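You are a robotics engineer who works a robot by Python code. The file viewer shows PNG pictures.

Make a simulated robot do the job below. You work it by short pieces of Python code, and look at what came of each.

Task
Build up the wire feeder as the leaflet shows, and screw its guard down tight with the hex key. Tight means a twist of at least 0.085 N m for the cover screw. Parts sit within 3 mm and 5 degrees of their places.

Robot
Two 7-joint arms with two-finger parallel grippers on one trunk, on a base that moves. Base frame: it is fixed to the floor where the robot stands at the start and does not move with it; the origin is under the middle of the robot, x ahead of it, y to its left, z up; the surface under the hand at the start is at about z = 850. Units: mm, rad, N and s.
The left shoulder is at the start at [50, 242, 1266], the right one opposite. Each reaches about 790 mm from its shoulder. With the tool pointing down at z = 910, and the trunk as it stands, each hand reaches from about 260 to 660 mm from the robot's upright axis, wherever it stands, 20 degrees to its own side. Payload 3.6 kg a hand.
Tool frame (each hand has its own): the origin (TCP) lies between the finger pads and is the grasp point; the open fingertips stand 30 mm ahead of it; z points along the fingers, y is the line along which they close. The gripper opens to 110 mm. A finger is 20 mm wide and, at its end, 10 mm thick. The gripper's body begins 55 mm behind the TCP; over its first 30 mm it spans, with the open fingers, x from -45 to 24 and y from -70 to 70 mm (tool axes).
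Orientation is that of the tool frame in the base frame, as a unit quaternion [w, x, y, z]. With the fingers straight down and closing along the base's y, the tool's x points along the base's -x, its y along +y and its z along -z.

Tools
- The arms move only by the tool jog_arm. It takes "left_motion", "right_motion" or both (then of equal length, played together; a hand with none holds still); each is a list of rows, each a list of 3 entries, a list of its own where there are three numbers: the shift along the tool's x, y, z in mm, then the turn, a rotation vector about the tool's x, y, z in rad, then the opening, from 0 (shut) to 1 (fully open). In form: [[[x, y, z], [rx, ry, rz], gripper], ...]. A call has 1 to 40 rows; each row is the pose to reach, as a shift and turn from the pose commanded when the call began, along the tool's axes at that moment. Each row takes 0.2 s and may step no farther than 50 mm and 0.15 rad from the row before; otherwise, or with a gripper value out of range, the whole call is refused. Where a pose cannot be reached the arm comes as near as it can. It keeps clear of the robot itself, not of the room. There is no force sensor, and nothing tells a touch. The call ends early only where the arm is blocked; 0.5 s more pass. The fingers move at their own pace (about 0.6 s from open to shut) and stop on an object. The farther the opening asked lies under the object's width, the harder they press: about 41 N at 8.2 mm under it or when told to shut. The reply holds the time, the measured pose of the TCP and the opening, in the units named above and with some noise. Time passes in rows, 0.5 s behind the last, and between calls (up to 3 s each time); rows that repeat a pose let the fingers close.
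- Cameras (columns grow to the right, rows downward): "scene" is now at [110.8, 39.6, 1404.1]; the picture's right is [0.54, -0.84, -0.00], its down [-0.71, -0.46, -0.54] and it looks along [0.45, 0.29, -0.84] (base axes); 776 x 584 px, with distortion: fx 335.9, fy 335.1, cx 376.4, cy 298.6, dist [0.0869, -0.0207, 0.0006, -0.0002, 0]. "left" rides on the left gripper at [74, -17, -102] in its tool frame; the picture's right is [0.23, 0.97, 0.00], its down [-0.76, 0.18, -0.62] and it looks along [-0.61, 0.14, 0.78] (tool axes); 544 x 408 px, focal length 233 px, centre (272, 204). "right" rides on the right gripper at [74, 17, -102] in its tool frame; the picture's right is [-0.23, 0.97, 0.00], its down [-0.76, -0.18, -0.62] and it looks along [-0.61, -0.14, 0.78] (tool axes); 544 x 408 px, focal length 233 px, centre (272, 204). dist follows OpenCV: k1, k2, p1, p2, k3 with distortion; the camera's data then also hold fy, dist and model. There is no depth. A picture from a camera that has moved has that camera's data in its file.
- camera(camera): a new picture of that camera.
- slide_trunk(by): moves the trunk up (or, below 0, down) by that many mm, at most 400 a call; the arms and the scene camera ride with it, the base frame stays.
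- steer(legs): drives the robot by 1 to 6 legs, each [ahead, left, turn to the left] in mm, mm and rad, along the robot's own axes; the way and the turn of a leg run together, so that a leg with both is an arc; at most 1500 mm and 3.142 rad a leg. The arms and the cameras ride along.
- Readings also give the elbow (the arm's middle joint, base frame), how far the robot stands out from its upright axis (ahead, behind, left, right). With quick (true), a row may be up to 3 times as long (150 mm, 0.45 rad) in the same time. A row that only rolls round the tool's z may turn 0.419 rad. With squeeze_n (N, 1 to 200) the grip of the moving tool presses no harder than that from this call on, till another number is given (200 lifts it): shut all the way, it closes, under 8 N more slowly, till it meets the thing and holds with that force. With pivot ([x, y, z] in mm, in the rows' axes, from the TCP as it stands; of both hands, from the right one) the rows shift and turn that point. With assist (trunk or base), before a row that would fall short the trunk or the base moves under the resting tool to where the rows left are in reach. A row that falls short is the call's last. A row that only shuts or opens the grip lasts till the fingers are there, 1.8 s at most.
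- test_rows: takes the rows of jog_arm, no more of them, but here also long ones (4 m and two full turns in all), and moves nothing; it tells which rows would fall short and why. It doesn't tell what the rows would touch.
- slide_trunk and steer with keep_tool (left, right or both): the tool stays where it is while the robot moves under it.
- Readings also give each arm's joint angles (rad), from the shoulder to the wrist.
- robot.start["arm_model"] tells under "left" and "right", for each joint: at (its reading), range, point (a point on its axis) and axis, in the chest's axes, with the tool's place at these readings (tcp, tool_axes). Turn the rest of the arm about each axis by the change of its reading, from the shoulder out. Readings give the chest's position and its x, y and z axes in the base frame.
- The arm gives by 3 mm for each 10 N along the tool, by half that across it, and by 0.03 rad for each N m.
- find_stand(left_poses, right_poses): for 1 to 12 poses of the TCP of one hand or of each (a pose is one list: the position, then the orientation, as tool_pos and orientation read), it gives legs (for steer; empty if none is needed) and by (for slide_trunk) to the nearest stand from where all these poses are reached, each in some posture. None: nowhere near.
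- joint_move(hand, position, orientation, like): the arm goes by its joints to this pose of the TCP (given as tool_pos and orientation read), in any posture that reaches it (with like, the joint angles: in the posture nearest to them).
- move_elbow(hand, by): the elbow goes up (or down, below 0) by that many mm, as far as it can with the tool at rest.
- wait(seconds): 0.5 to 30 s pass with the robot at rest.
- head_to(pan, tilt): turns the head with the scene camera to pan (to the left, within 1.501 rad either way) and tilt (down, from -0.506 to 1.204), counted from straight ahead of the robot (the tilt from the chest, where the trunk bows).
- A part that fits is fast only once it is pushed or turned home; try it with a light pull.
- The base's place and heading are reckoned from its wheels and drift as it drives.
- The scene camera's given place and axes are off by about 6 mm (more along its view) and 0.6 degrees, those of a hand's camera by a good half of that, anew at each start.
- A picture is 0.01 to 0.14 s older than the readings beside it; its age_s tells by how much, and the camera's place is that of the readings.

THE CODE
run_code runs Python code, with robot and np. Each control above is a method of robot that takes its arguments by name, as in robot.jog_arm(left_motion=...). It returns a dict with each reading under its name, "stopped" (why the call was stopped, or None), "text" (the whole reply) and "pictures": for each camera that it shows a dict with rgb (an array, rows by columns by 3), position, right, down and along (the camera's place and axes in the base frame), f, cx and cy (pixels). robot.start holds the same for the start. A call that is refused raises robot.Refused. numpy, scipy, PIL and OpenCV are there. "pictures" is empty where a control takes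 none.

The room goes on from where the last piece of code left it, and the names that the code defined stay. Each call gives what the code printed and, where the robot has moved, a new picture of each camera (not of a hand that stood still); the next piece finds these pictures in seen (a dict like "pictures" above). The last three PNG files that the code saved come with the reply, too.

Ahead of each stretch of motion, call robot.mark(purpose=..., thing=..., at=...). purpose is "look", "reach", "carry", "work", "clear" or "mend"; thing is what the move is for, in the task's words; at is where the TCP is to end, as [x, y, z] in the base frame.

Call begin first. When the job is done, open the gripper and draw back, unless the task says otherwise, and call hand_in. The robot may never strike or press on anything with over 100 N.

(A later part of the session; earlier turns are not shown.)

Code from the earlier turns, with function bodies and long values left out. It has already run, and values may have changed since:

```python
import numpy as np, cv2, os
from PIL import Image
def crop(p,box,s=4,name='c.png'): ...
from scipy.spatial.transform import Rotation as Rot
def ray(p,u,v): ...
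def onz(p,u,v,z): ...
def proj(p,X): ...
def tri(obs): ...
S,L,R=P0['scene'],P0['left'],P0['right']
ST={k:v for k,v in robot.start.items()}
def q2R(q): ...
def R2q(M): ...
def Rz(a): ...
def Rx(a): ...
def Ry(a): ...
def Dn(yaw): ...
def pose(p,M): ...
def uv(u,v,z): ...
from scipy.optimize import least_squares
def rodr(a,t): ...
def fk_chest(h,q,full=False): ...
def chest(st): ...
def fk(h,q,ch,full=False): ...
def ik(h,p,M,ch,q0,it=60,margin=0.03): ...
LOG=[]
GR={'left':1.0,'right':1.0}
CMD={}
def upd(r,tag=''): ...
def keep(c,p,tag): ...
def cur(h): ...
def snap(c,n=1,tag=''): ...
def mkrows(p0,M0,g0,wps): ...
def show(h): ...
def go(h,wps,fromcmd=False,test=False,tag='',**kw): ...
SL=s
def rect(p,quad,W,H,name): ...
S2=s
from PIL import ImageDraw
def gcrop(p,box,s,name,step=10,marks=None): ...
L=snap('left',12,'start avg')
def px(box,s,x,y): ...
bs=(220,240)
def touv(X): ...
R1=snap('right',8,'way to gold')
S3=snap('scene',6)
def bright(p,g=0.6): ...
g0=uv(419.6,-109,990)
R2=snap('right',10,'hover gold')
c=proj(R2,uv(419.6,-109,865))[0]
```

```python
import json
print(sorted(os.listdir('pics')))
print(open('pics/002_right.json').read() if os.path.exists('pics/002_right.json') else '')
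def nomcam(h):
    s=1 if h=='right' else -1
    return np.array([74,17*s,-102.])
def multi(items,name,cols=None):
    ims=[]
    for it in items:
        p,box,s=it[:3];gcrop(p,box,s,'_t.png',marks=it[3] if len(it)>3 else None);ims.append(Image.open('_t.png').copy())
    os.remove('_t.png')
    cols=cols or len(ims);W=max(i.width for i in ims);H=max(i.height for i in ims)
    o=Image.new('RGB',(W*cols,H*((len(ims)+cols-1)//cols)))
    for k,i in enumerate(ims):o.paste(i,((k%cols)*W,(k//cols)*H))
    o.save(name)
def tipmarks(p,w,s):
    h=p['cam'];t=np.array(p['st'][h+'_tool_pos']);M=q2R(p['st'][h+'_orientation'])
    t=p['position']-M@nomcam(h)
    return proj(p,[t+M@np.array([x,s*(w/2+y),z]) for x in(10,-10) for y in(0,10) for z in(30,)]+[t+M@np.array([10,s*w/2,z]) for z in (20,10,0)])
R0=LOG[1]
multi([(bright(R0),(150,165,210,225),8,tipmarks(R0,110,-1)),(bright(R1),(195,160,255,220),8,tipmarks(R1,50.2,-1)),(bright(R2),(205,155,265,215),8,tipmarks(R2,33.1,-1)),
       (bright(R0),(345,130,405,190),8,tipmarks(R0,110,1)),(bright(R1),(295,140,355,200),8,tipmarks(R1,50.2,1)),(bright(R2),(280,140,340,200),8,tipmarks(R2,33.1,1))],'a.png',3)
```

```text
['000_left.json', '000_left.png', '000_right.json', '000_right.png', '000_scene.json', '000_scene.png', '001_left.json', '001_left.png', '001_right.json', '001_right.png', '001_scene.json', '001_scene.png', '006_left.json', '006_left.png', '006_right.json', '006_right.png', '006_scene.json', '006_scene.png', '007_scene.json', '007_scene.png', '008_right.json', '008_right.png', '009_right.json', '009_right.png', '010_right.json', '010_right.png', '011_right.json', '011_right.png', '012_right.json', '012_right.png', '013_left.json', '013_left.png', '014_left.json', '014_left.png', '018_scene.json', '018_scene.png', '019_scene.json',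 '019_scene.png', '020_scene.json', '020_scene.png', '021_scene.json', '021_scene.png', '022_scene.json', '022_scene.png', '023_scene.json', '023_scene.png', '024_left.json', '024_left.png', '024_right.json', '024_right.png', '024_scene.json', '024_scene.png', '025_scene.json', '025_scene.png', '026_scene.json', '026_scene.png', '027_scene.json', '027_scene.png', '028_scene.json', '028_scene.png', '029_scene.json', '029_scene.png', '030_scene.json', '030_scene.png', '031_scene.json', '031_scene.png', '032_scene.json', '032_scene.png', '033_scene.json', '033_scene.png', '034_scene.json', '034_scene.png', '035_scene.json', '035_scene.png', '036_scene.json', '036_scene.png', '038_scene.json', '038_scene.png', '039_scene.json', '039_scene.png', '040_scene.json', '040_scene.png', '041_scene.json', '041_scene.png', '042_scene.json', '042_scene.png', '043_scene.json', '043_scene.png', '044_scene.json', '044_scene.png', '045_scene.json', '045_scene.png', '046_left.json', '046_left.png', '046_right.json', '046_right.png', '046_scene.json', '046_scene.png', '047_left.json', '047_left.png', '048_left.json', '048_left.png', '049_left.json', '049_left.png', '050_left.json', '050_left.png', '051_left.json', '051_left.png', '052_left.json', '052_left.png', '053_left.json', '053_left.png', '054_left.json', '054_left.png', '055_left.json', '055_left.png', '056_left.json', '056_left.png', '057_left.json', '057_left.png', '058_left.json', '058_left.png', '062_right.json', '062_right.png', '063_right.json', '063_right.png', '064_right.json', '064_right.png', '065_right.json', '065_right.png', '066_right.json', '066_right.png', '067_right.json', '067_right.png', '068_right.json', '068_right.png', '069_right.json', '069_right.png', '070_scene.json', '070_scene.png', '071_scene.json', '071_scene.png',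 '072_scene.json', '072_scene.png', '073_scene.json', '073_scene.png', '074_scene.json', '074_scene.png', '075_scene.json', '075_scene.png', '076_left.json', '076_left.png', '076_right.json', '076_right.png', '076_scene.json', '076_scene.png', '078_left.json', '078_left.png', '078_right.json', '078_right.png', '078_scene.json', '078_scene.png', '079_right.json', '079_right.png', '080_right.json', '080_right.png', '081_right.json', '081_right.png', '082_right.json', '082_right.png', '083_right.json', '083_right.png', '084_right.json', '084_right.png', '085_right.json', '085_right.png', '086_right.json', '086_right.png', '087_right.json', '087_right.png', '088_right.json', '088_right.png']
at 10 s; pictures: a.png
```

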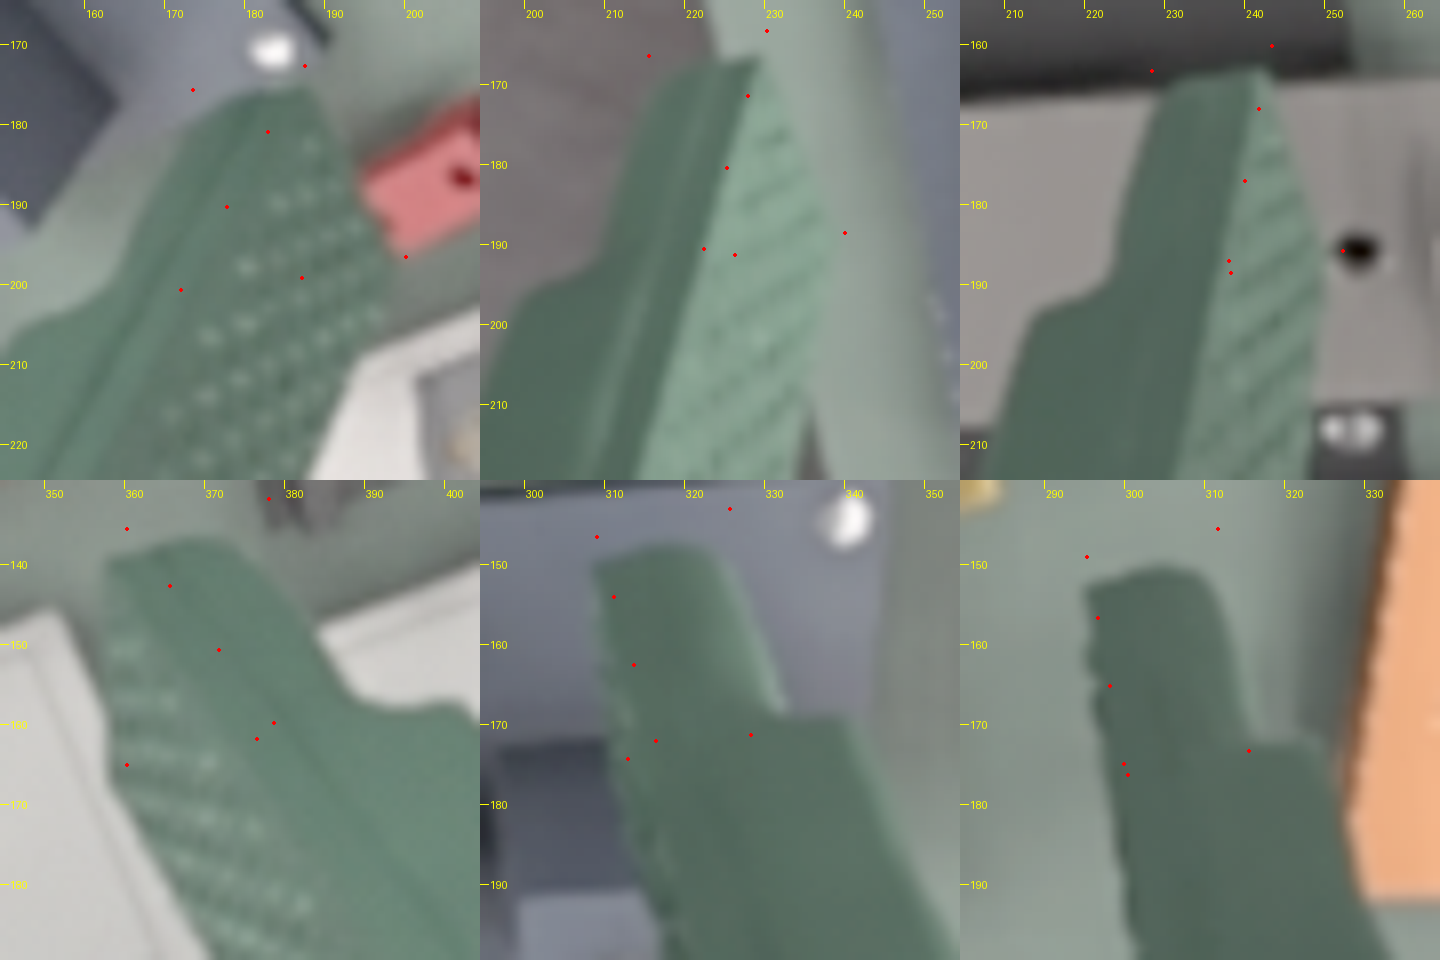

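```python
def loadpic(n,cam):
    j=json.load(open(f'pics/{n}_{cam}.json'));p={k:(np.array(v) if isinstance(v,list) else v) for k,v in j.items()}
    p['rgb']=np.array(Image.open(f'pics/{n}_{cam}.png').convert('RGB'));p['cam']=cam;return p
Ra=loadpic('024','right');print({k:v for k,v in Ra.items() if k!='rgb'})
def blob(p,c,r,sign=-1,it=4,ch=None):
    g=p['rgb'].astype(float);g=g.mean(2) if ch is None else g@np.array(ch)
    c=np.array(c,float);H,W=g.shape
    for k in range(it):
        R_=int(r*1.6+2);x0,y0=int(round(c[0])),int(round(c[1]))
        if x0-R_<0 or y0-R_<0 or x0+R_>=W or y0+R_>=H: return None
        w=g[y0-R_:y0+R_+1,x0-R_:x0+R_+1]*sign;yy,xx=np.mgrid[y0-R_:y0+R_+1,x0-R_:x0+R_+1]
        d=np.hypot(xx-c[0],yy-c[1]);ring=(d>r*1.1)&(d<r*1.5+1);bg=np.median(w[ring]);pk=w[d<=r].max()
        if pk-bg<12: return None
        ww=np.clip((w-bg)/(pk-bg)-0.3,0,0.5)*(d<=r*1.2)
        c=np.array([(ww*xx).sum(),(ww*yy).sum()])/ww.sum()
    return c
fe={'cu1':(410.5,289.5,860,4),'cu2':(468,293,860,4),'s1':(373.5,313.5,872,4.5),'s2':(395.5,315,872,4.5),'r1':(270,261,868,3.5),'r2':(284,263,868,3.5),'r3':(549.5,288,868,3.5),'r4':(565.5,289,868,3.5),
 'p1':(483,343,880,3.5),'p2':(484,358,880,3.5),'p3':(533.5,347,880,3.5),'p4':(535.5,362,880,3.5)}
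gcrop(S3,(240,240,600,420),4.2,'a.png',step=20,marks=[v[:2] for v in fe.values()])
```

```text
{'position': array([ 325.7, -255.2, 1250.1]), 'right': array([ 0.23,  0.97, -0.  ]), 'down': array([ 0.76, -0.18,  0.62]), 'along': array([ 0.61, -0.14, -0.78]), 'f': 233.0, 'cx': 272.0, 'cy': 204.0, 'age_s': 0.037, 'cam': 'right'}
at 10 s; pictures: a.png
```

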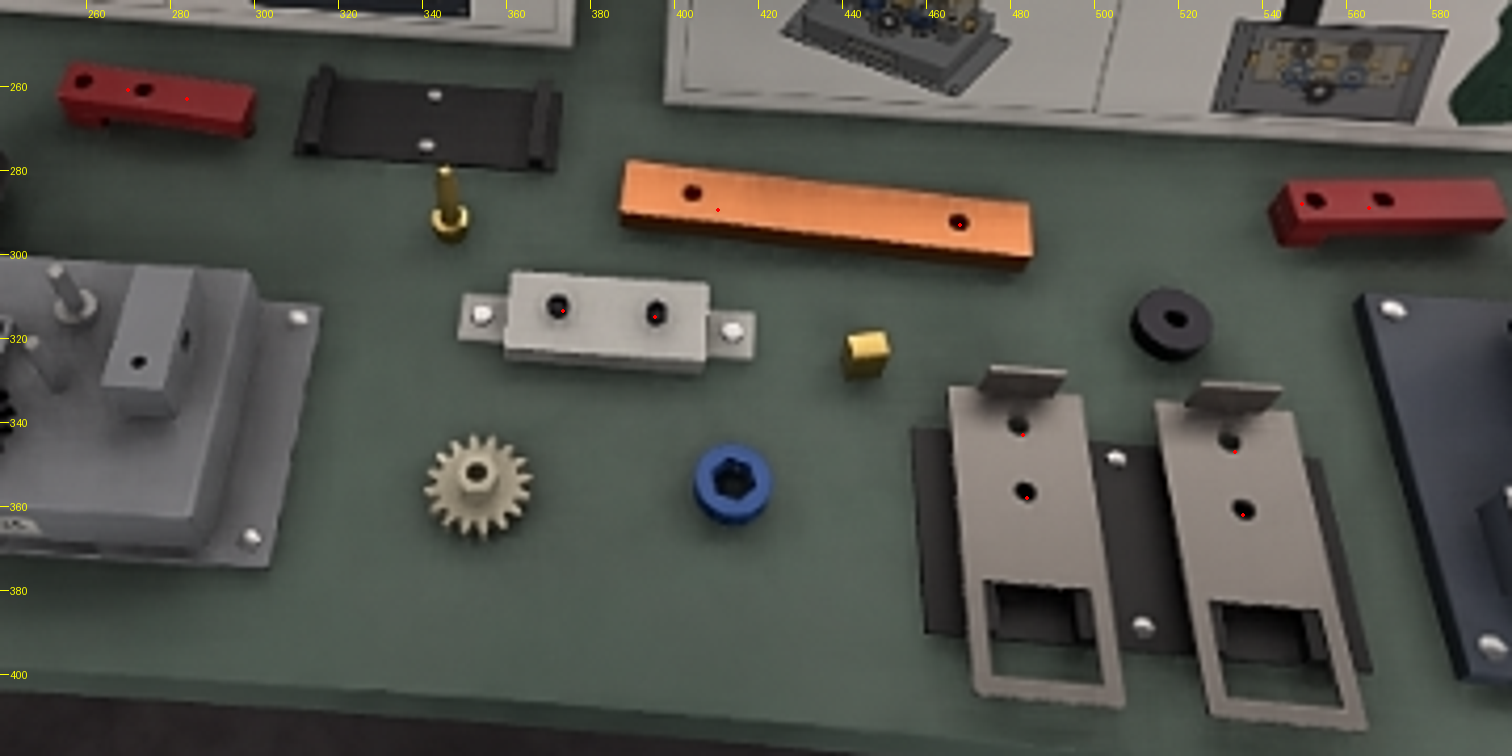

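```python
bx=(240,240)
fe={'cu1':(693,192,862,4),'cu2':(958,222,862,4),'s1':(558,307,872,4.5),'s2':(657,313,872,4.5),'r1':(83,81,872,4),'r2':(143,90,872,4),'r3':(1315,200,872,4),'r4':(1383,199,872,4),
 'p1':(1018,425,880,4),'p2':(1025,491,880,4),'p3':(1229,441,880,4),'p4':(1244,509,880,4),'blue':(734,480,863,10),'gear':(477,471,872,4),'holeR':(138,361,917,2.7),'blk':(1176,319,863,4)}
FX={n:(onz(S3,*px(bx,4.2,x,y),z),r) for n,(x,y,z,r) in fe.items()}
FX['holeL']=(onz(S,*px(bs,9,415,256),917),2.7)
from scipy import ndimage as ndi
def findblob(p,X,rmm,search=7):
    c=proj(p,X)[0];dep=(X-p['position'])@p['along']
    if dep<20: return None
    r=max(1.6,rmm*p['f']/dep);H,W=p['rgb'].shape[:2]
    if not(6<c[0]<W-7 and 6<c[1]<H-7): return None
    g=p['rgb'].astype(float).max(2);g=np.log(g+15)
    dog=ndi.gaussian_filter(g,r*0.6)-ndi.gaussian_filter(g,r*1.3)
    x0,y0=int(c[0]),int(c[1]);xs=slice(max(0,x0-search),x0+search+1);ys=slice(max(0,y0-search),y0+search+1)
    w=dog[ys,xs];i=np.unravel_index(w.argmin(),w.shape)
    if w.min()>-0.06: return None
    return blob(p,(xs.start+i[1],ys.start+i[0]),r)
VIEWS={'S':S,'SL':SL,'S2':S2,'S3':S3,'L':L,'R0':R0,'Ra':Ra,'R1':R1,'R2':R2}
OBS={}
def montage(views,names,OBS,name,sz=12,s=3.5):
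    T=int(2*sz*s);o=Image.new('RGB',(T*len(names)+30,T*len(views)+12));d=ImageDraw.Draw(o)
    for j,n in enumerate(names): d.text((30+j*T,0),n)
    for i,v in enumerate(views):
        d.text((0,12+i*T),v)
        for j,n in enumerate(names):
            if (v,n) in OBS:
                c=OBS[v,n];im=cv2.warpAffine(VIEWS[v]['rgb'],np.float32([[1/s,0,c[0]-T/2/s],[0,1/s,c[1]-T/2/s]]),(T,T),flags=cv2.INTER_CUBIC|cv2.WARP_INVERSE_MAP)
                im[T//2-1:T//2+1,T//2-1:T//2+1]=(255,0,0);o.paste(Image.fromarray(im),(30+j*T,12+i*T))
    o.save(name)
for v,p in VIEWS.items():
    for n,(X,r) in FX.items():
        c=findblob(p,X,r,search=9 if v=='R2' else 6)
        if c is not None: OBS[v,n]=c
montage(list(VIEWS),list(FX),OBS,'a.png')
```

```text
at 10 s; pictures: a.png
```

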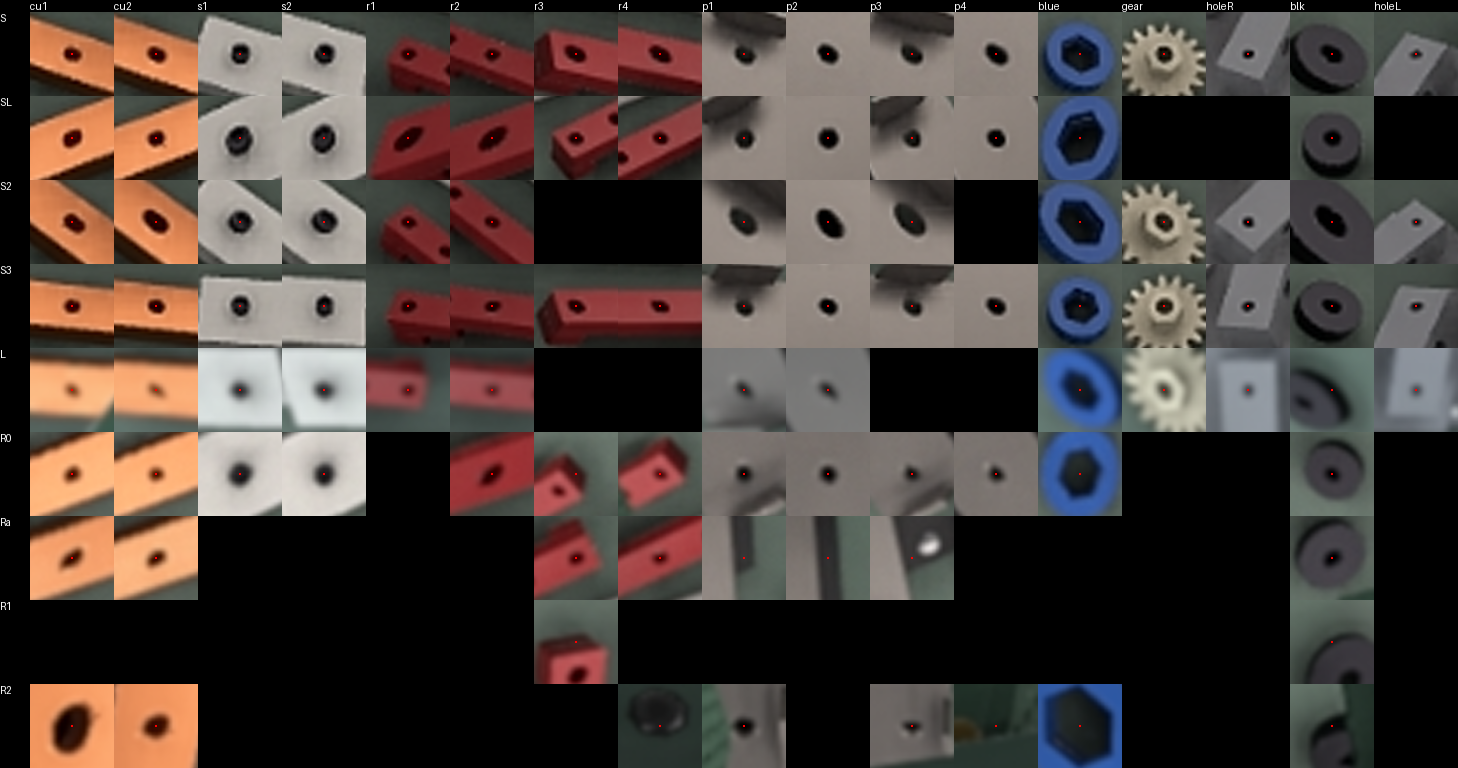

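```python
for k in [('L','blk'),('R0','r3'),('R0','r4'),('Ra','p1'),('Ra','p2'),('Ra','p3'),('R1','r3'),('R1','blk'),('R2','r4'),('R2','p4'),('R2','blk'),('R2','p3')]: OBS.pop(k,None)
def camR(p):
    A=np.array([p['right'],p['down'],p['along']]).T;U,_,V=np.linalg.svd(A);return U@V
for p in [R0,R1,R2,LOG[2],L]:
    h=p['cam'];t=np.array(p['st'][h+'_tool_pos']);M=q2R(p['st'][h+'_orientation']);print(h,M.T@(p['position']-t),np.round(M.T@camR(p),4).T.tolist())
def corr(p,c,e=None):
    q=dict(p);A=camR(p);pos=p['position']+A@c[:3];A=A@Rot.from_rotvec(c[3:6]).as_matrix()
    if e is not None: pos=pos+e[:3];A=Rot.from_rotvec(e[3:]).as_matrix()@A
    q['position']=pos;q['right'],q['down'],q['along']=A.T;return q
# tool frame in the given camera frame
def mount(h):
    s=1 if h=='right' else -1
    r=np.array([-0.2275*s,0.9738,0]);a=np.array([-0.6061,-0.1416*s,0.7827]);a/=np.linalg.norm(a);r-=a*(a@r);r/=np.linalg.norm(r)
    return np.array([75.,17.*s,-102.]),np.array([r,np.cross(a,r),a]).T
def toolof(p):
    t,A=mount(p['cam']);M=camR(p)@A.T;return p['position']-M@t,M
FING={'right':[(R0,110,(187.5,175.0),(357.5,139.3)),(R1,50.2,(229.4,166.3),(308.4,150.0)),(R2,33.1,(242.4,162.8),(294.7,152.5))],'left':[]}
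def BA(OBS,X0,sig_e=(0.4,0.001),fing=True,verbose=True,CAL0=None):
    names=sorted({n for v,n in OBS if sum(1 for vv,nn in OBS if nn==n)>1});views=sorted({v for v,n in OBS});cams=['scene','left','right']
    def unpack(x):
        return {c:x[6*i:6*i+6] for i,c in enumerate(cams)},x[18:20],{v:x[20+6*i:26+6*i] for i,v in enumerate(views)},{n:x[20+6*len(views)+3*i:23+6*len(views)+3*i] for i,n in enumerate(names)}
    byv={v:[n for vv,n in OBS if vv==v and n in names] for v in views}
    def res(x):
        C,fx,E,X=unpack(x);r=[]
        for v in views:
            p=VIEWS[v];q=corr(p,C[p['cam']],E[v])
            if byv[v]: r.append(((proj(q,[X[n] for n in byv[v]])-[OBS[v,n] for n in byv[v]])/0.3).ravel())
            r.append(E[v]/np.r_[[sig_e[0]]*3,[sig_e[1]]*3])
        for c in cams: r.append(C[c]/(np.r_[[4,4,6],[.008]*3] if c=='scene' else np.r_[[2.5]*3,[.005]*3]))
        r.append([(fx[0]-9.5)/1.0,(fx[1]-0)/0.5])
        if fing:
          for h in FING:
            for p,w,a,b in FING[h]:
                t,M=toolof(p);q=corr(p,C[h]);r.append(((proj(q,[t+M@[fx[0],-w/2-fx[1],30],t+M@[fx[0],w/2+fx[1],30]])-[a,b])/0.5).ravel())
        return np.concatenate(r)
    x0=np.r_[np.zeros(18),9.5,0,np.zeros(6*len(views)),np.concatenate([X0[n] for n in names])]
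    s=least_squares(res,x0,loss='soft_l1',f_scale=2,x_scale='jac');C,fx,E,X=unpack(s.x)
    sd=np.sqrt(np.diag(np.linalg.inv(s.jac.T@s.jac)))
    if verbose:
        for i,c in enumerate(cams): print(c,C[c][:3],np.degrees(C[c][3:]),'sd',sd[6*i:6*i+3],np.degrees(sd[6*i+3:6*i+6]))
        print('finger',fx,sd[18:20],'cost',s.cost,len(s.fun))
        for v in views:
            q=corr(VIEWS[v],C[VIEWS[v]['cam']],E[v]);e={n:np.linalg.norm(proj(q,X[n])[0]-OBS[v,n]) for n in byv[v]}
            print(v,len(e),'rms %.2f'%np.sqrt(np.mean(np.square(list(e.values()) or [0]))),E[v][:3],np.degrees(E[v][3:]),{n:round(a,1) for n,a in e.items() if a>0.9})
    return C,fx,E,X
CAL,fx,EE,XX=BA(OBS,{n:v[0] for n,v in FX.items()})
for v in ['Ra','R1','R2','R0']:
    q=corr(VIEWS[v],CAL['right'])
    for n in XX:
        if (v,n) not in OBS:
            c=findblob(q,XX[n],FX[n][1],search=4)
            if c is not None and np.linalg.norm(c-proj(q,XX[n])[0])<4: OBS[v,n]=c
montage(['R0','Ra','R1','R2'],list(FX),OBS,'a.png')
print({n:touv(X) for n,X in XX.items()})
```

```text
right [  75.17   16.25 -101.5 ] [[-0.2291, 0.9734, 0.0016], [-0.7624, -0.1784, -0.622], [-0.6052, -0.1437, 0.783]]
right [  73.33   17.14 -102.2 ] [[-0.2268, 0.9739, 0.0002], [-0.7627, -0.1775, -0.6219], [-0.6057, -0.1412, 0.7831]]
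right [  76.41   17.37 -102.71] [[-0.2284, 0.9736, 0.0009], [-0.7613, -0.178, -0.6235], [-0.6068, -0.1431, 0.7818]]
left [  75.6   -15.9  -101.72] [[0.2287, 0.9735, -0.0009], [-0.7619, 0.1784, -0.6227], [-0.606, 0.1431, 0.7825]]
left [  75.5   -15.9  -101.82] [[0.2288, 0.9735, -0.0009], [-0.762, 0.1785, -0.6224], [-0.6058, 0.1431, 0.7827]]
Traceback (most recent call last):
  File "code18", line 47, in <module>
    CAL,fx,EE,XX=BA(OBS,{n:v[0] for n,v in FX.items()})
                 ~~^^^^^^^^^^^^^^^^^^^^^^^^^^^^^^^^^^^^
  File "code18", line 38, in BA
    s=least_squares(res,x0,loss='soft_l1',f_scale=2,x_scale='jac');C,fx,E,X=unpack(s.x)
  File "code18", line 27, in res
    p=VIEWS[v];q=corr(p,C[p['cam']],E[v])
                          ~^^^^^^^
KeyError: 'cam'
at 10 s; pictures: none, as the robot has not moved
```

```python
S=LOG[0];VIEWS['S']=S
def mount(h):
    s=1 if h=='right' else -1
    r=np.array([-0.2275*s,0.9738,0]);a=np.array([-0.6058,-0.1416*s,0.7829]);a/=np.linalg.norm(a);r-=a*(a@r);r/=np.linalg.norm(r)
    return np.array([74.,17.2*s,-102.]),np.array([r,np.cross(a,r),a]).T
CAL,fx,EE,XX=BA(OBS,{n:v[0] for n,v in FX.items()})
for v in ['Ra','R1','R2','R0']:
    q=corr(VIEWS[v],CAL['right'])
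    for n in XX:
        if (v,n) not in OBS:
            c=findblob(q,XX[n],FX[n][1],search=4)
            if c is not None and np.linalg.norm(c-proj(q,XX[n])[0])<4: OBS[v,n]=c
montage(['R0','Ra','R1','R2'],list(FX),OBS,'a.png')
print({n:touv(X) for n,X in XX.items()})
```

```text
scene [ 3.86  4.56 -4.66] [0.33 0.3  0.09] sd [0.89 1.14 0.99] [0.1  0.09 0.09]
left [-0.68 -0.05  0.09] [ 0.09 -0.03 -0.1 ] sd [1.57 1.71 1.33] [0.19 0.16 0.12]
right [ 0.35 -0.22 -2.34] [-0.04  0.14 -0.11] sd [0.48 0.85 0.91] [0.15 0.13 0.09]
finger [8.63 0.43] [0.71 0.23] cost 23.902484358203665 268
L 12 rms 0.13 [ 0.   -0.02 -0.  ] [-0.  0.  0.] {}
R0 11 rms 0.20 [-0.01  0.31  0.24] [ 0.04 -0.01 -0.  ] {}
R2 4 rms 0.17 [ 0.02 -0.19 -0.12] [-0.02  0.    0.01] {}
Ra 5 rms 0.05 [-0.08 -0.07 -0.08] [-0.02  0.02  0.  ] {}
S 17 rms 0.14 [-0.01 -0.01  0.05] [-0.01 -0.01  0.  ] {}
S2 14 rms 0.30 [ 0.05 -0.09 -0.1 ] [ 0. -0. -0.] {}
S3 17 rms 0.17 [ 0.05 -0.01 -0.02] [-0.   -0.01 -0.  ] {}
SL 14 rms 0.19 [-0.03  0.09  0.04] [ 0.02  0.01 -0.  ] {}
{'blk': array([ 452.51, -256.11,  859.83]), 'blue': array([360.19, -61.34, 859.15]), 'cu1': array([504.36, -40.34, 861.93]), 'cu2': array([ 496.55, -164.46,  861.88]), 'gear': array([351.99,  45.52, 867.78]), 'holeL': array([404.42, 324.81, 914.26]), 'holeR': array([369.72, 178.9 , 913.45]), 'p1': array([ 392.77, -180.78,  862.81]), 'p2': array([ 362.56, -180.46,  862.54]), 'p3': array([ 392.33, -267.36,  862.35]), 'p4': array([ 362.46, -267.32,  861.22]), 'r1': array([542.43, 258.02, 871.2 ]), 'r2': array([539.83, 228.24, 871.  ]), 'r3': array([ 514.57, -323.64,  869.96]), 'r4': array([ 517.56, -353.48,  869.5 ]), 's1': array([435.94,  18.09, 863.88]), 's2': array([435.46, -25.95, 863.95])}
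at 10 s; pictures: a.png
```

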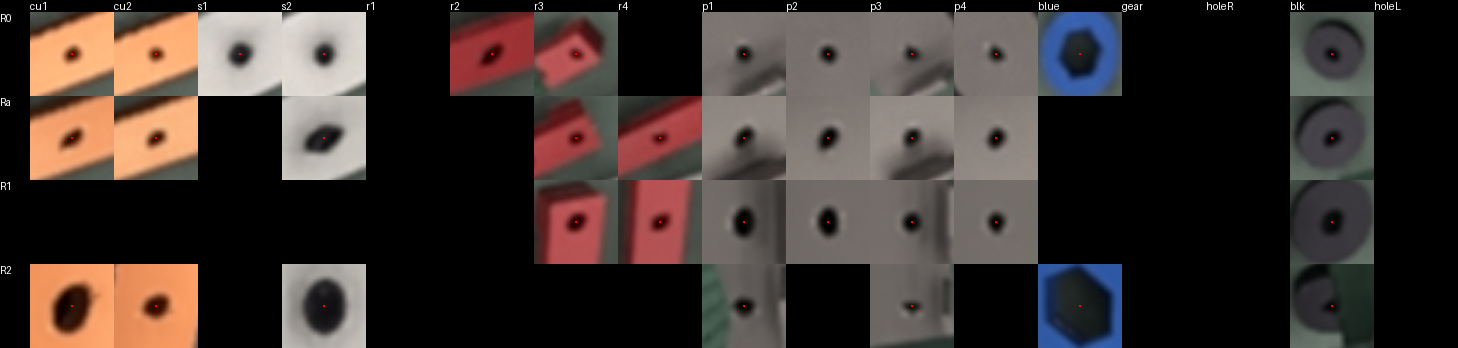

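```python
for k in [('R2','blk'),('R2','p3')]: OBS.pop(k,None)
CAL,fx,EE,XX=BA(OBS,XX)
def cc(p): return corr(p,CAL[p['cam']])
print({n:touv(X) for n,X in XX.items()})
bb=(233,89)
q=cc(R2)
top=[(503,574),(672,531),(732,752),(564,793)];bot=[(511,468),(661,432)]
b=(450,320);q2=cc(S2)
for a,c in zip(top,[(1184,1014),(1201,963),(1295,1019),(1281,1071)]):
    X,e=tri([(q,*px(bb,14,*a)),(q2,*px(b,8,*c))]);print(touv(X),e)
X,e=tri([(q,*px(bb,14,*bot[0])),(q2,*px(b,8,1126,1035))]);print(touv(X),e)
for z in (869,870,871): print(z,[touv(onz(q,*px(bb,14,*a),z))[:2] for a in top])
for z in (849,850,851): print(z,[touv(onz(q,*px(bb,14,*a),z))[:2] for a in bot])
multi([(bright(L),(150,125,210,185),10,tipmarks(L,110,-1)),(bright(L),(335,165,395,225),10,tipmarks(L,110,1))],'a.png')
```

```text
scene [ 4.07  4.73 -4.5 ] [0.29 0.31 0.08] sd [0.87 1.11 0.97] [0.09 0.09 0.08]
left [-1.22 -0.35  0.32] [ 0.11  0.01 -0.11] sd [1.54 1.69 1.32] [0.19 0.16 0.12]
right [ 0.73 -0.23 -2.15] [-0.01  0.   -0.19] sd [0.41 0.8  0.86] [0.13 0.11 0.09]
finger [8.68 0.39] [0.67 0.23] cost 30.68889088541215 302
L 12 rms 0.17 [ 0.01 -0.03 -0.01] [-0.  0.  0.] {}
R0 12 rms 0.16 [0.08 0.4  0.28] [ 0.06 -0.03  0.  ] {}
R1 7 rms 0.16 [-0.43  0.4   0.05] [ 0.05  0.05 -0.01] {}
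R2 5 rms 0.24 [ 0.28 -0.45 -0.24] [-0.03 -0.02  0.02] {}
Ra 10 rms 0.09 [ 0.01 -0.17 -0.08] [-0.03 -0.   -0.01] {}
S 17 rms 0.15 [-0.03 -0.02  0.05] [-0.01 -0.    0.  ] {}
S2 14 rms 0.32 [-0.05 -0.1  -0.12] [ 0.    0.02 -0.  ] {}
S3 17 rms 0.15 [ 0.06 -0.04 -0.01] [-0.01 -0.01 -0.  ] {}
SL 14 rms 0.20 [0.03 0.03 0.08] [-0.   -0.01  0.  ] {}
{'blk': array([ 452.67, -256.95,  858.76]), 'blue': array([360.04, -61.8 , 858.43]), 'cu1': array([504.76, -40.82, 860.29]), 'cu2': array([ 496.77, -165.19,  860.67]), 'gear': array([351.85,  45.09, 866.98]), 'holeL': array([404.25, 324.6 , 913.36]), 'holeR': array([369.53, 178.55, 912.73]), 'p1': array([ 392.89, -181.66,  861.59]), 'p2': array([ 362.66, -181.41,  861.12]), 'p3': array([ 392.44, -268.06,  861.52]), 'p4': array([ 362.14, -267.7 ,  861.15]), 'r1': array([542.55, 257.87, 869.99]), 'r2': array([540.  , 228.07, 869.69]), 'r3': array([ 515.  , -324.6 ,  868.66]), 'r4': array([ 517.7 , -354.41,  868.54]), 's1': array([435.88,  17.66, 863.01]), 's2': array([435.19, -26.31, 863.69])}
[ 415.56 -110.64  871.6 ] [0.4, 0.4]
[ 427.39 -109.46  869.85] [0.6, 0.6]
[ 430.7  -125.84  868.5 ] [0.0, 0.0]
[ 418.42 -126.68  871.37] [0.0, 0.0]
[ 415.92 -110.19  851.87] [0.3, 0.3]
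869 [array([ 415.38, -111.21]), array([ 427.29, -109.13]), array([ 430.68, -125.59]), array([ 418.35, -127.77])]
870 [array([ 415.43, -110.83]), array([ 427.28, -108.76]), array([ 430.66, -125.15]), array([ 418.38, -127.31])]
871 [array([ 415.47, -110.45]), array([ 427.28, -108.38]), array([ 430.64, -124.7 ]), array([ 418.41, -126.85])]
849 [array([ 415.77, -110.88]), array([ 427.05, -109.12])]
850 [array([ 415.81, -110.53]), array([ 427.04, -108.78])]
851 [array([ 415.85, -110.18]), array([ 427.04, -108.43])]
at 10 s; pictures: a.png
```

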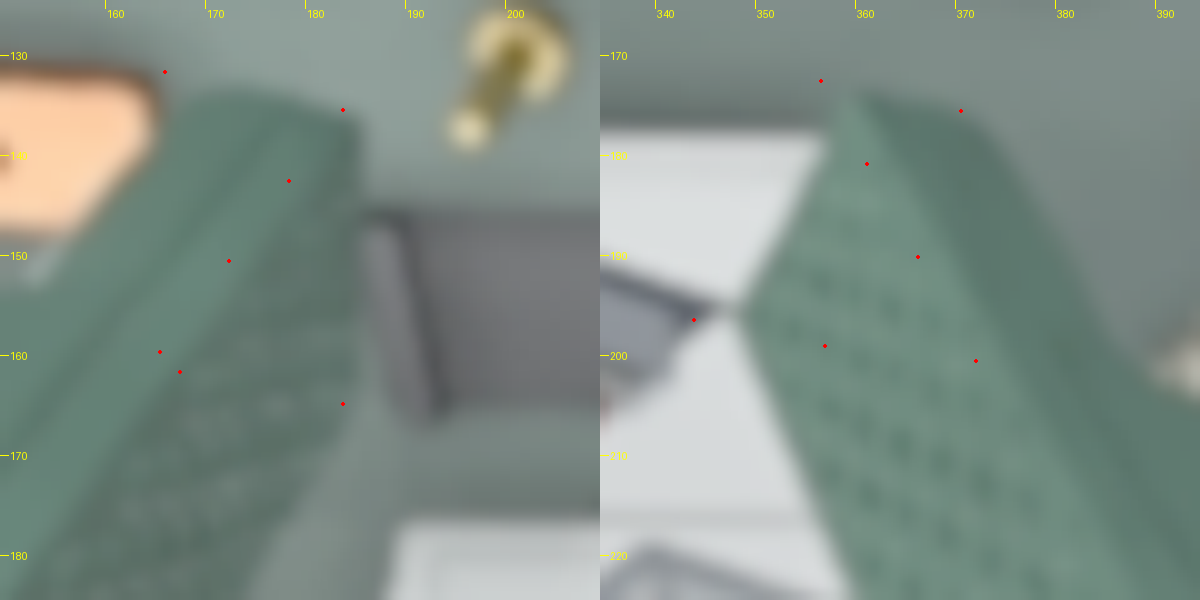

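```python
FING['left']=[(L,110,(185.7,136.6),(359.4,173.5))]
CAL,fx,EE,XX=BA(OBS,XX,verbose=False);print(CAL,fx)
def true(h):
    p=robot.camera(camera=h)['pictures'][h];p=dict(p);p['cam']=h;return toolof(p)
def yawof(M): return np.degrees(np.arctan2(-M[0,1],M[1,1]))
def go(h,wps,fromcmd=False,test=False,tag='',**kw):
    p0,M0=CMD[h] if fromcmd else true(h)
    rows,(p,M,g)=mkrows(p0,M0,GR[h],wps)
    if test:
        r=robot.test_rows(**{h+'_motion':rows});print(len(rows),'rows:',r['text']);return r
    r=robot.jog_arm(**{h+'_motion':rows},**kw);upd(r,tag);CMD[h]=(p,M);GR[h]=g
    status(h);return r
def status(h):
    t,A=true(h);p,M=CMD.get(h,(t,A))
    print(h,'true',t,'yaw %.2f'%yawof(A),'| off',t-p,'deg',np.degrees(Rot.from_matrix(A@M.T).as_rotvec()),'| read-true',cur(h)[0]-t,'w',ST[h+'_width'],'q',np.array(ST[h+'_joint angles']),'t',ST['clock'])
    return t,A
q=cc(R2);T=np.array([onz(q,*px(bb,14,*a),870) for a in top]);gc=T.mean(0);print(touv(gc))
Mg=Dn(np.radians(-66.2))
r=go('right',[dict(p=gc+[0,0,55],M=Mg,g=0.27,v=35),dict(p=gc+[0,0,38],v=10)])
```

```text
{'scene': array([ 4.02,  4.64, -4.47,  0.01,  0.01,  0.  ]), 'left': array([-1.3 ,  0.87,  0.59,  0.  , -0.  , -0.  ]), 'right': array([ 0.72, -0.41, -2.25, -0.  , -0.  , -0.  ])} [8.83 0.4 ]
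[ 422.93 -117.92  870.  ]
right true [439.11 -23.02 907.12] yaw -66.17 | off [ 0.49 -3.27 -0.88] deg [0.12 0.09 0.03] | read-true [ 0.29 -0.28  0.88] w 30.1 q [ 1.51  0.19 -1.95  1.5  -2.08  1.37 -1.01] t 11.7
at 12 s; pictures: scene, right
```

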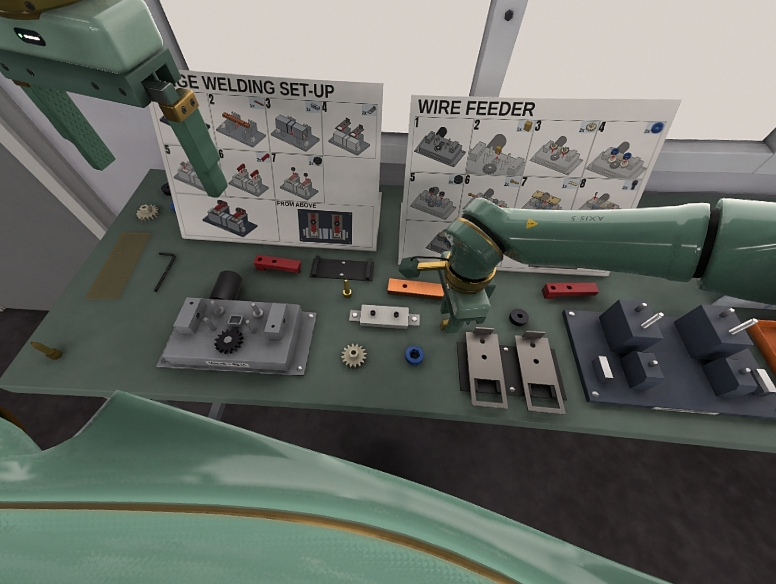

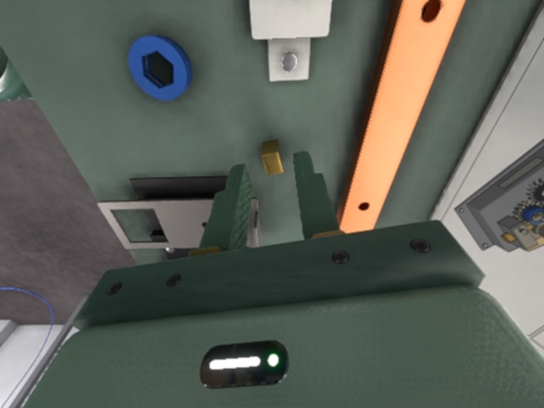

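```python
status('right')
R3=snap('right',8,'above gold');q=cc(R3)
mk=np.r_[proj(q,T),proj(q,T-[0,0,20])]
gcrop(bright(R3,.8),(215,105,335,205),11,'a.png',marks=mk)
```

```text
right true [439.11 -23.02 907.12] yaw -66.17 | off [ 0.49 -3.27 -0.88] deg [0.12 0.09 0.03] | read-true [ 0.29 -0.28  0.88] w 30.1 q [ 1.51  0.19 -1.95  1.5  -2.08  1.37 -1.01] t 11.7
at 12 s; pictures: a.png
```

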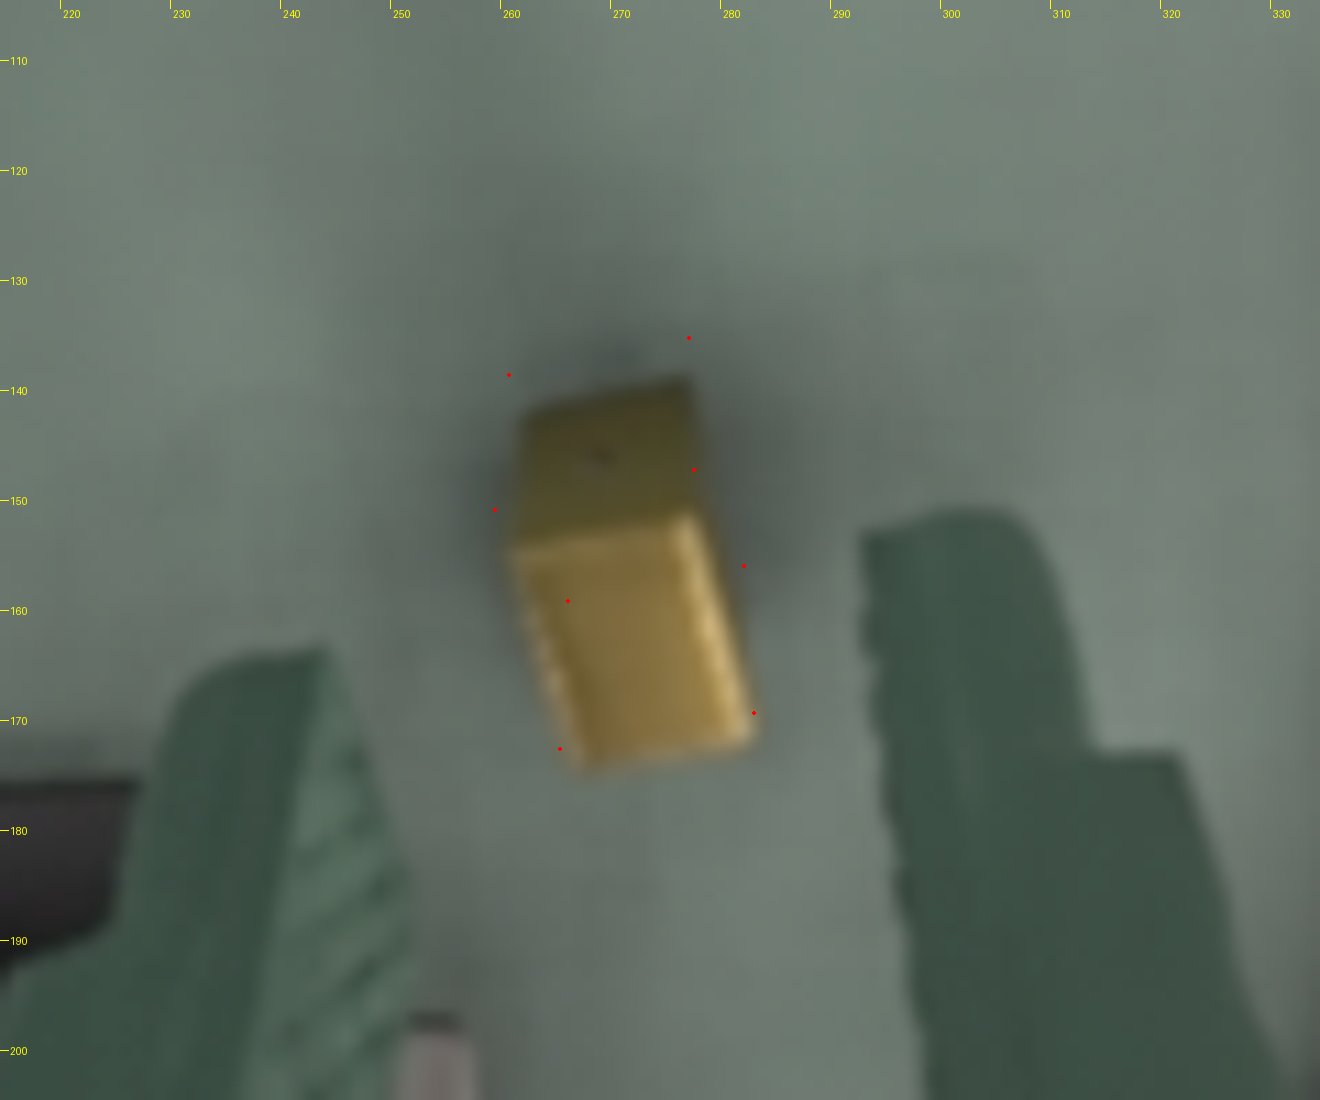

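```python
def addview(name,p,names=None,search=6,lim=6):
    VIEWS[name]=p;q=cc(p)
    for n in (names or XX):
        if n in FX:
            c=findblob(q,XX[n],FX[n][1],search=search)
            if c is not None and np.linalg.norm(c-proj(q,XX[n])[0])<lim: OBS[name,n]=c
addview('R3',R3,['blue','cu1','cu2'])
b3=(215,105)
for i,a in enumerate([(511,547),(695,511),(757,741),(577,774)]): OBS['R3','g%d'%i]=np.array(px(b3,11,*a));OBS['R2','g%d'%i]=np.array(px(bb,14,*[(507,574),(670,533),(728,750),(566,790)][i]));OBS['S2','g%d'%i]=np.array(px((450,320),8,*[(1184,1014),(1201,963),(1295,1019),(1281,1071)][i]));XX['g%d'%i]=T[i]
FING['right'].append((R3,30.1,px(b3,11,327,643),px(b3,11,859,531)))
montage(['R3'],list(FX),OBS,'a.png',sz=16)
CAL,fx,EE,XX=BA(OBS,XX)
print({n:touv(X) for n,X in XX.items()})
for v in ['R0','R1','R2','R3']:
    p=VIEWS[v];print(v,np.array(p['st']['right_tool_pos'])-toolof(p)[0],np.degrees(Rot.from_matrix(q2R(p['st']['right_orientation'])@toolof(p)[1].T).as_rotvec()), fk('right',p['st']['right_joint angles'],chest(p['st']))[0]-toolof(p)[0])
```

```text
scene [ 3.89  4.47 -4.9 ] [0.32 0.37 0.1 ] sd [0.83 1.07 0.8 ] [0.09 0.08 0.08]
left [-1.05  0.41 -0.08] [ 0.1  -0.06 -0.07] sd [0.4  0.7  0.73] [0.14 0.11 0.09]
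right [ 0.67 -1.   -3.17] [-0.2  -0.03 -0.13] sd [0.38 0.67 0.77] [0.11 0.1  0.08]
finger [9.25 0.57] [0.58 0.19] cost 38.54775924199591 344
L 12 rms 0.17 [ 0.01 -0.07 -0.03] [-0.01  0.    0.01] {}
R0 12 rms 0.15 [0.11 0.3  0.27] [ 0.05 -0.03  0.  ] {}
R1 7 rms 0.17 [-0.45  0.24  0.1 ] [ 0.03  0.05 -0.01] {}
R2 9 rms 0.23 [ 0.51 -1.15 -0.19] [-0.05 -0.03  0.02] {}
R3 6 rms 0.15 [-0.17  0.61 -0.05] [ 0.03  0.01 -0.01] {}
Ra 10 rms 0.09 [-0.03 -0.12 -0.1 ] [-0.03  0.01 -0.  ] {}
S 17 rms 0.15 [-0.04 -0.03  0.04] [-0.01 -0.    0.  ] {}
S2 18 rms 0.31 [-0.04 -0.12 -0.12] [-0.01  0.02 -0.  ] {}
S3 17 rms 0.15 [ 0.05 -0.03 -0.  ] [-0.01 -0.01 -0.  ] {}
SL 14 rms 0.20 [0.07 0.03 0.1 ] [-0.   -0.02  0.  ] {}
{'blk': array([ 452.41, -257.11,  860.01]), 'blue': array([360.15, -62.13, 859.24]), 'cu1': array([504.72, -41.22, 861.33]), 'cu2': array([ 496.55, -165.48,  861.93]), 'g0': array([ 416.08, -111.59,  870.94]), 'g1': array([ 427.26, -110.1 ,  870.1 ]), 'g2': array([ 430.68, -126.44,  869.17]), 'g3': array([ 419.07, -127.65,  870.67]), 'gear': array([352.07,  44.79, 867.65]), 'holeL': array([404.94, 324.52, 913.49]), 'holeR': array([369.95, 178.31, 913.13]), 'p1': array([ 392.8 , -181.87,  862.64]), 'p2': array([ 362.58, -181.59,  862.17]), 'p3': array([ 392.23, -268.15,  862.72]), 'p4': array([ 361.97, -267.78,  862.31]), 'r1': array([543.13, 257.49, 870.42]), 'r2': array([540.47, 227.65, 870.23]), 'r3': array([ 514.59, -324.72,  870.05]), 'r4': array([ 517.29, -354.52,  869.9 ]), 's1': array([436.04,  17.3 , 863.8 ]), 's2': array([435.29, -26.65, 864.54])}
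R0 [1.25 1.22 0.51] [ 0.08 -0.03  0.09] [ 1.52  1.76 -0.42]
R1 [-0.21  0.62 -0.18] [-0.02 -0.01 -0.04] [-1.31  0.54  0.11]
R2 [ 0.84 -2.11 -0.84] [ 0.1  -0.03  0.05] [-0.09 -1.52 -0.96]
R3 [ 0.29 -0.28  0.88] [0.06 0.2  0.  ] [-1.24  1.28 -0.23]
at 12 s; pictures: a.png
```

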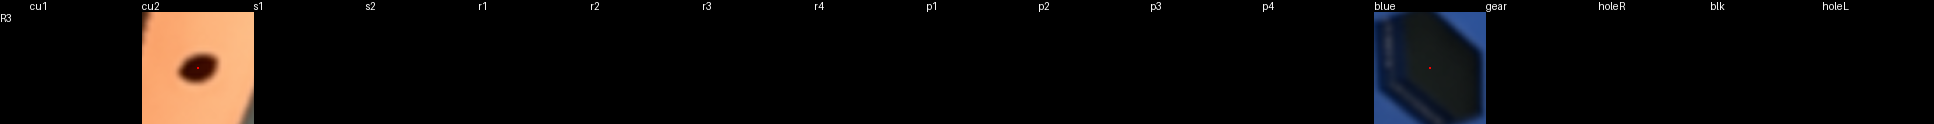

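```python
q=cc(R3);T=np.array([onz(q,*OBS['R3','g%d'%i],870.3) for i in range(4)]);gc=T.mean(0);t,M=toolof(R3)
print(gc,M.T@(gc-t),[np.linalg.norm(T[i]-T[(i+1)%4]) for i in range(4)])
d=(T[2]-T[1])+(T[3]-T[0]);print(np.degrees(np.arctan2(d[1],d[0])))
Mg=Dn(np.radians(-65.5))
r=go('right',[dict(p=[gc[0],gc[1],900],M=Mg,g=0.2,n=1),dict(p=[gc[0],gc[1],890.5],n=2)])
r=go('right',[dict(g=0.0,n=1)],fromcmd=True,squeeze_n=20)
R4=snap('right',8,'gold gripped');gcrop(bright(R4,.8),(215,115,335,215),11,'a.png')
```

```text
[439.38 -21.34 870.3 ] [ 1.33  0.95 36.82] [np.float64(11.262347564500185), np.float64(16.28885111303022), np.float64(11.686073185089809), np.float64(16.2792885701556)]
-65.17585514378796
right true [439.08 -20.88 891.72] yaw -65.20 | off [-0.3   0.47  1.22] deg [0.18 0.19 0.3 ] | read-true [-0.38 -1.32  0.68] w 22.0 q [ 1.48  0.18 -1.96  1.47 -2.09  1.34 -1.03] t 12.6
right true [439.17 -20.9  891.42] yaw -65.19 | off [-0.21  0.44  0.92] deg [0.16 0.26 0.31] | read-true [-0.47 -1.3   0.68] w 11.2 q [ 1.48  0.18 -1.96  1.47 -2.08  1.34 -1.03] t 13.5
at 13 s; pictures: scene, right, a.png
```

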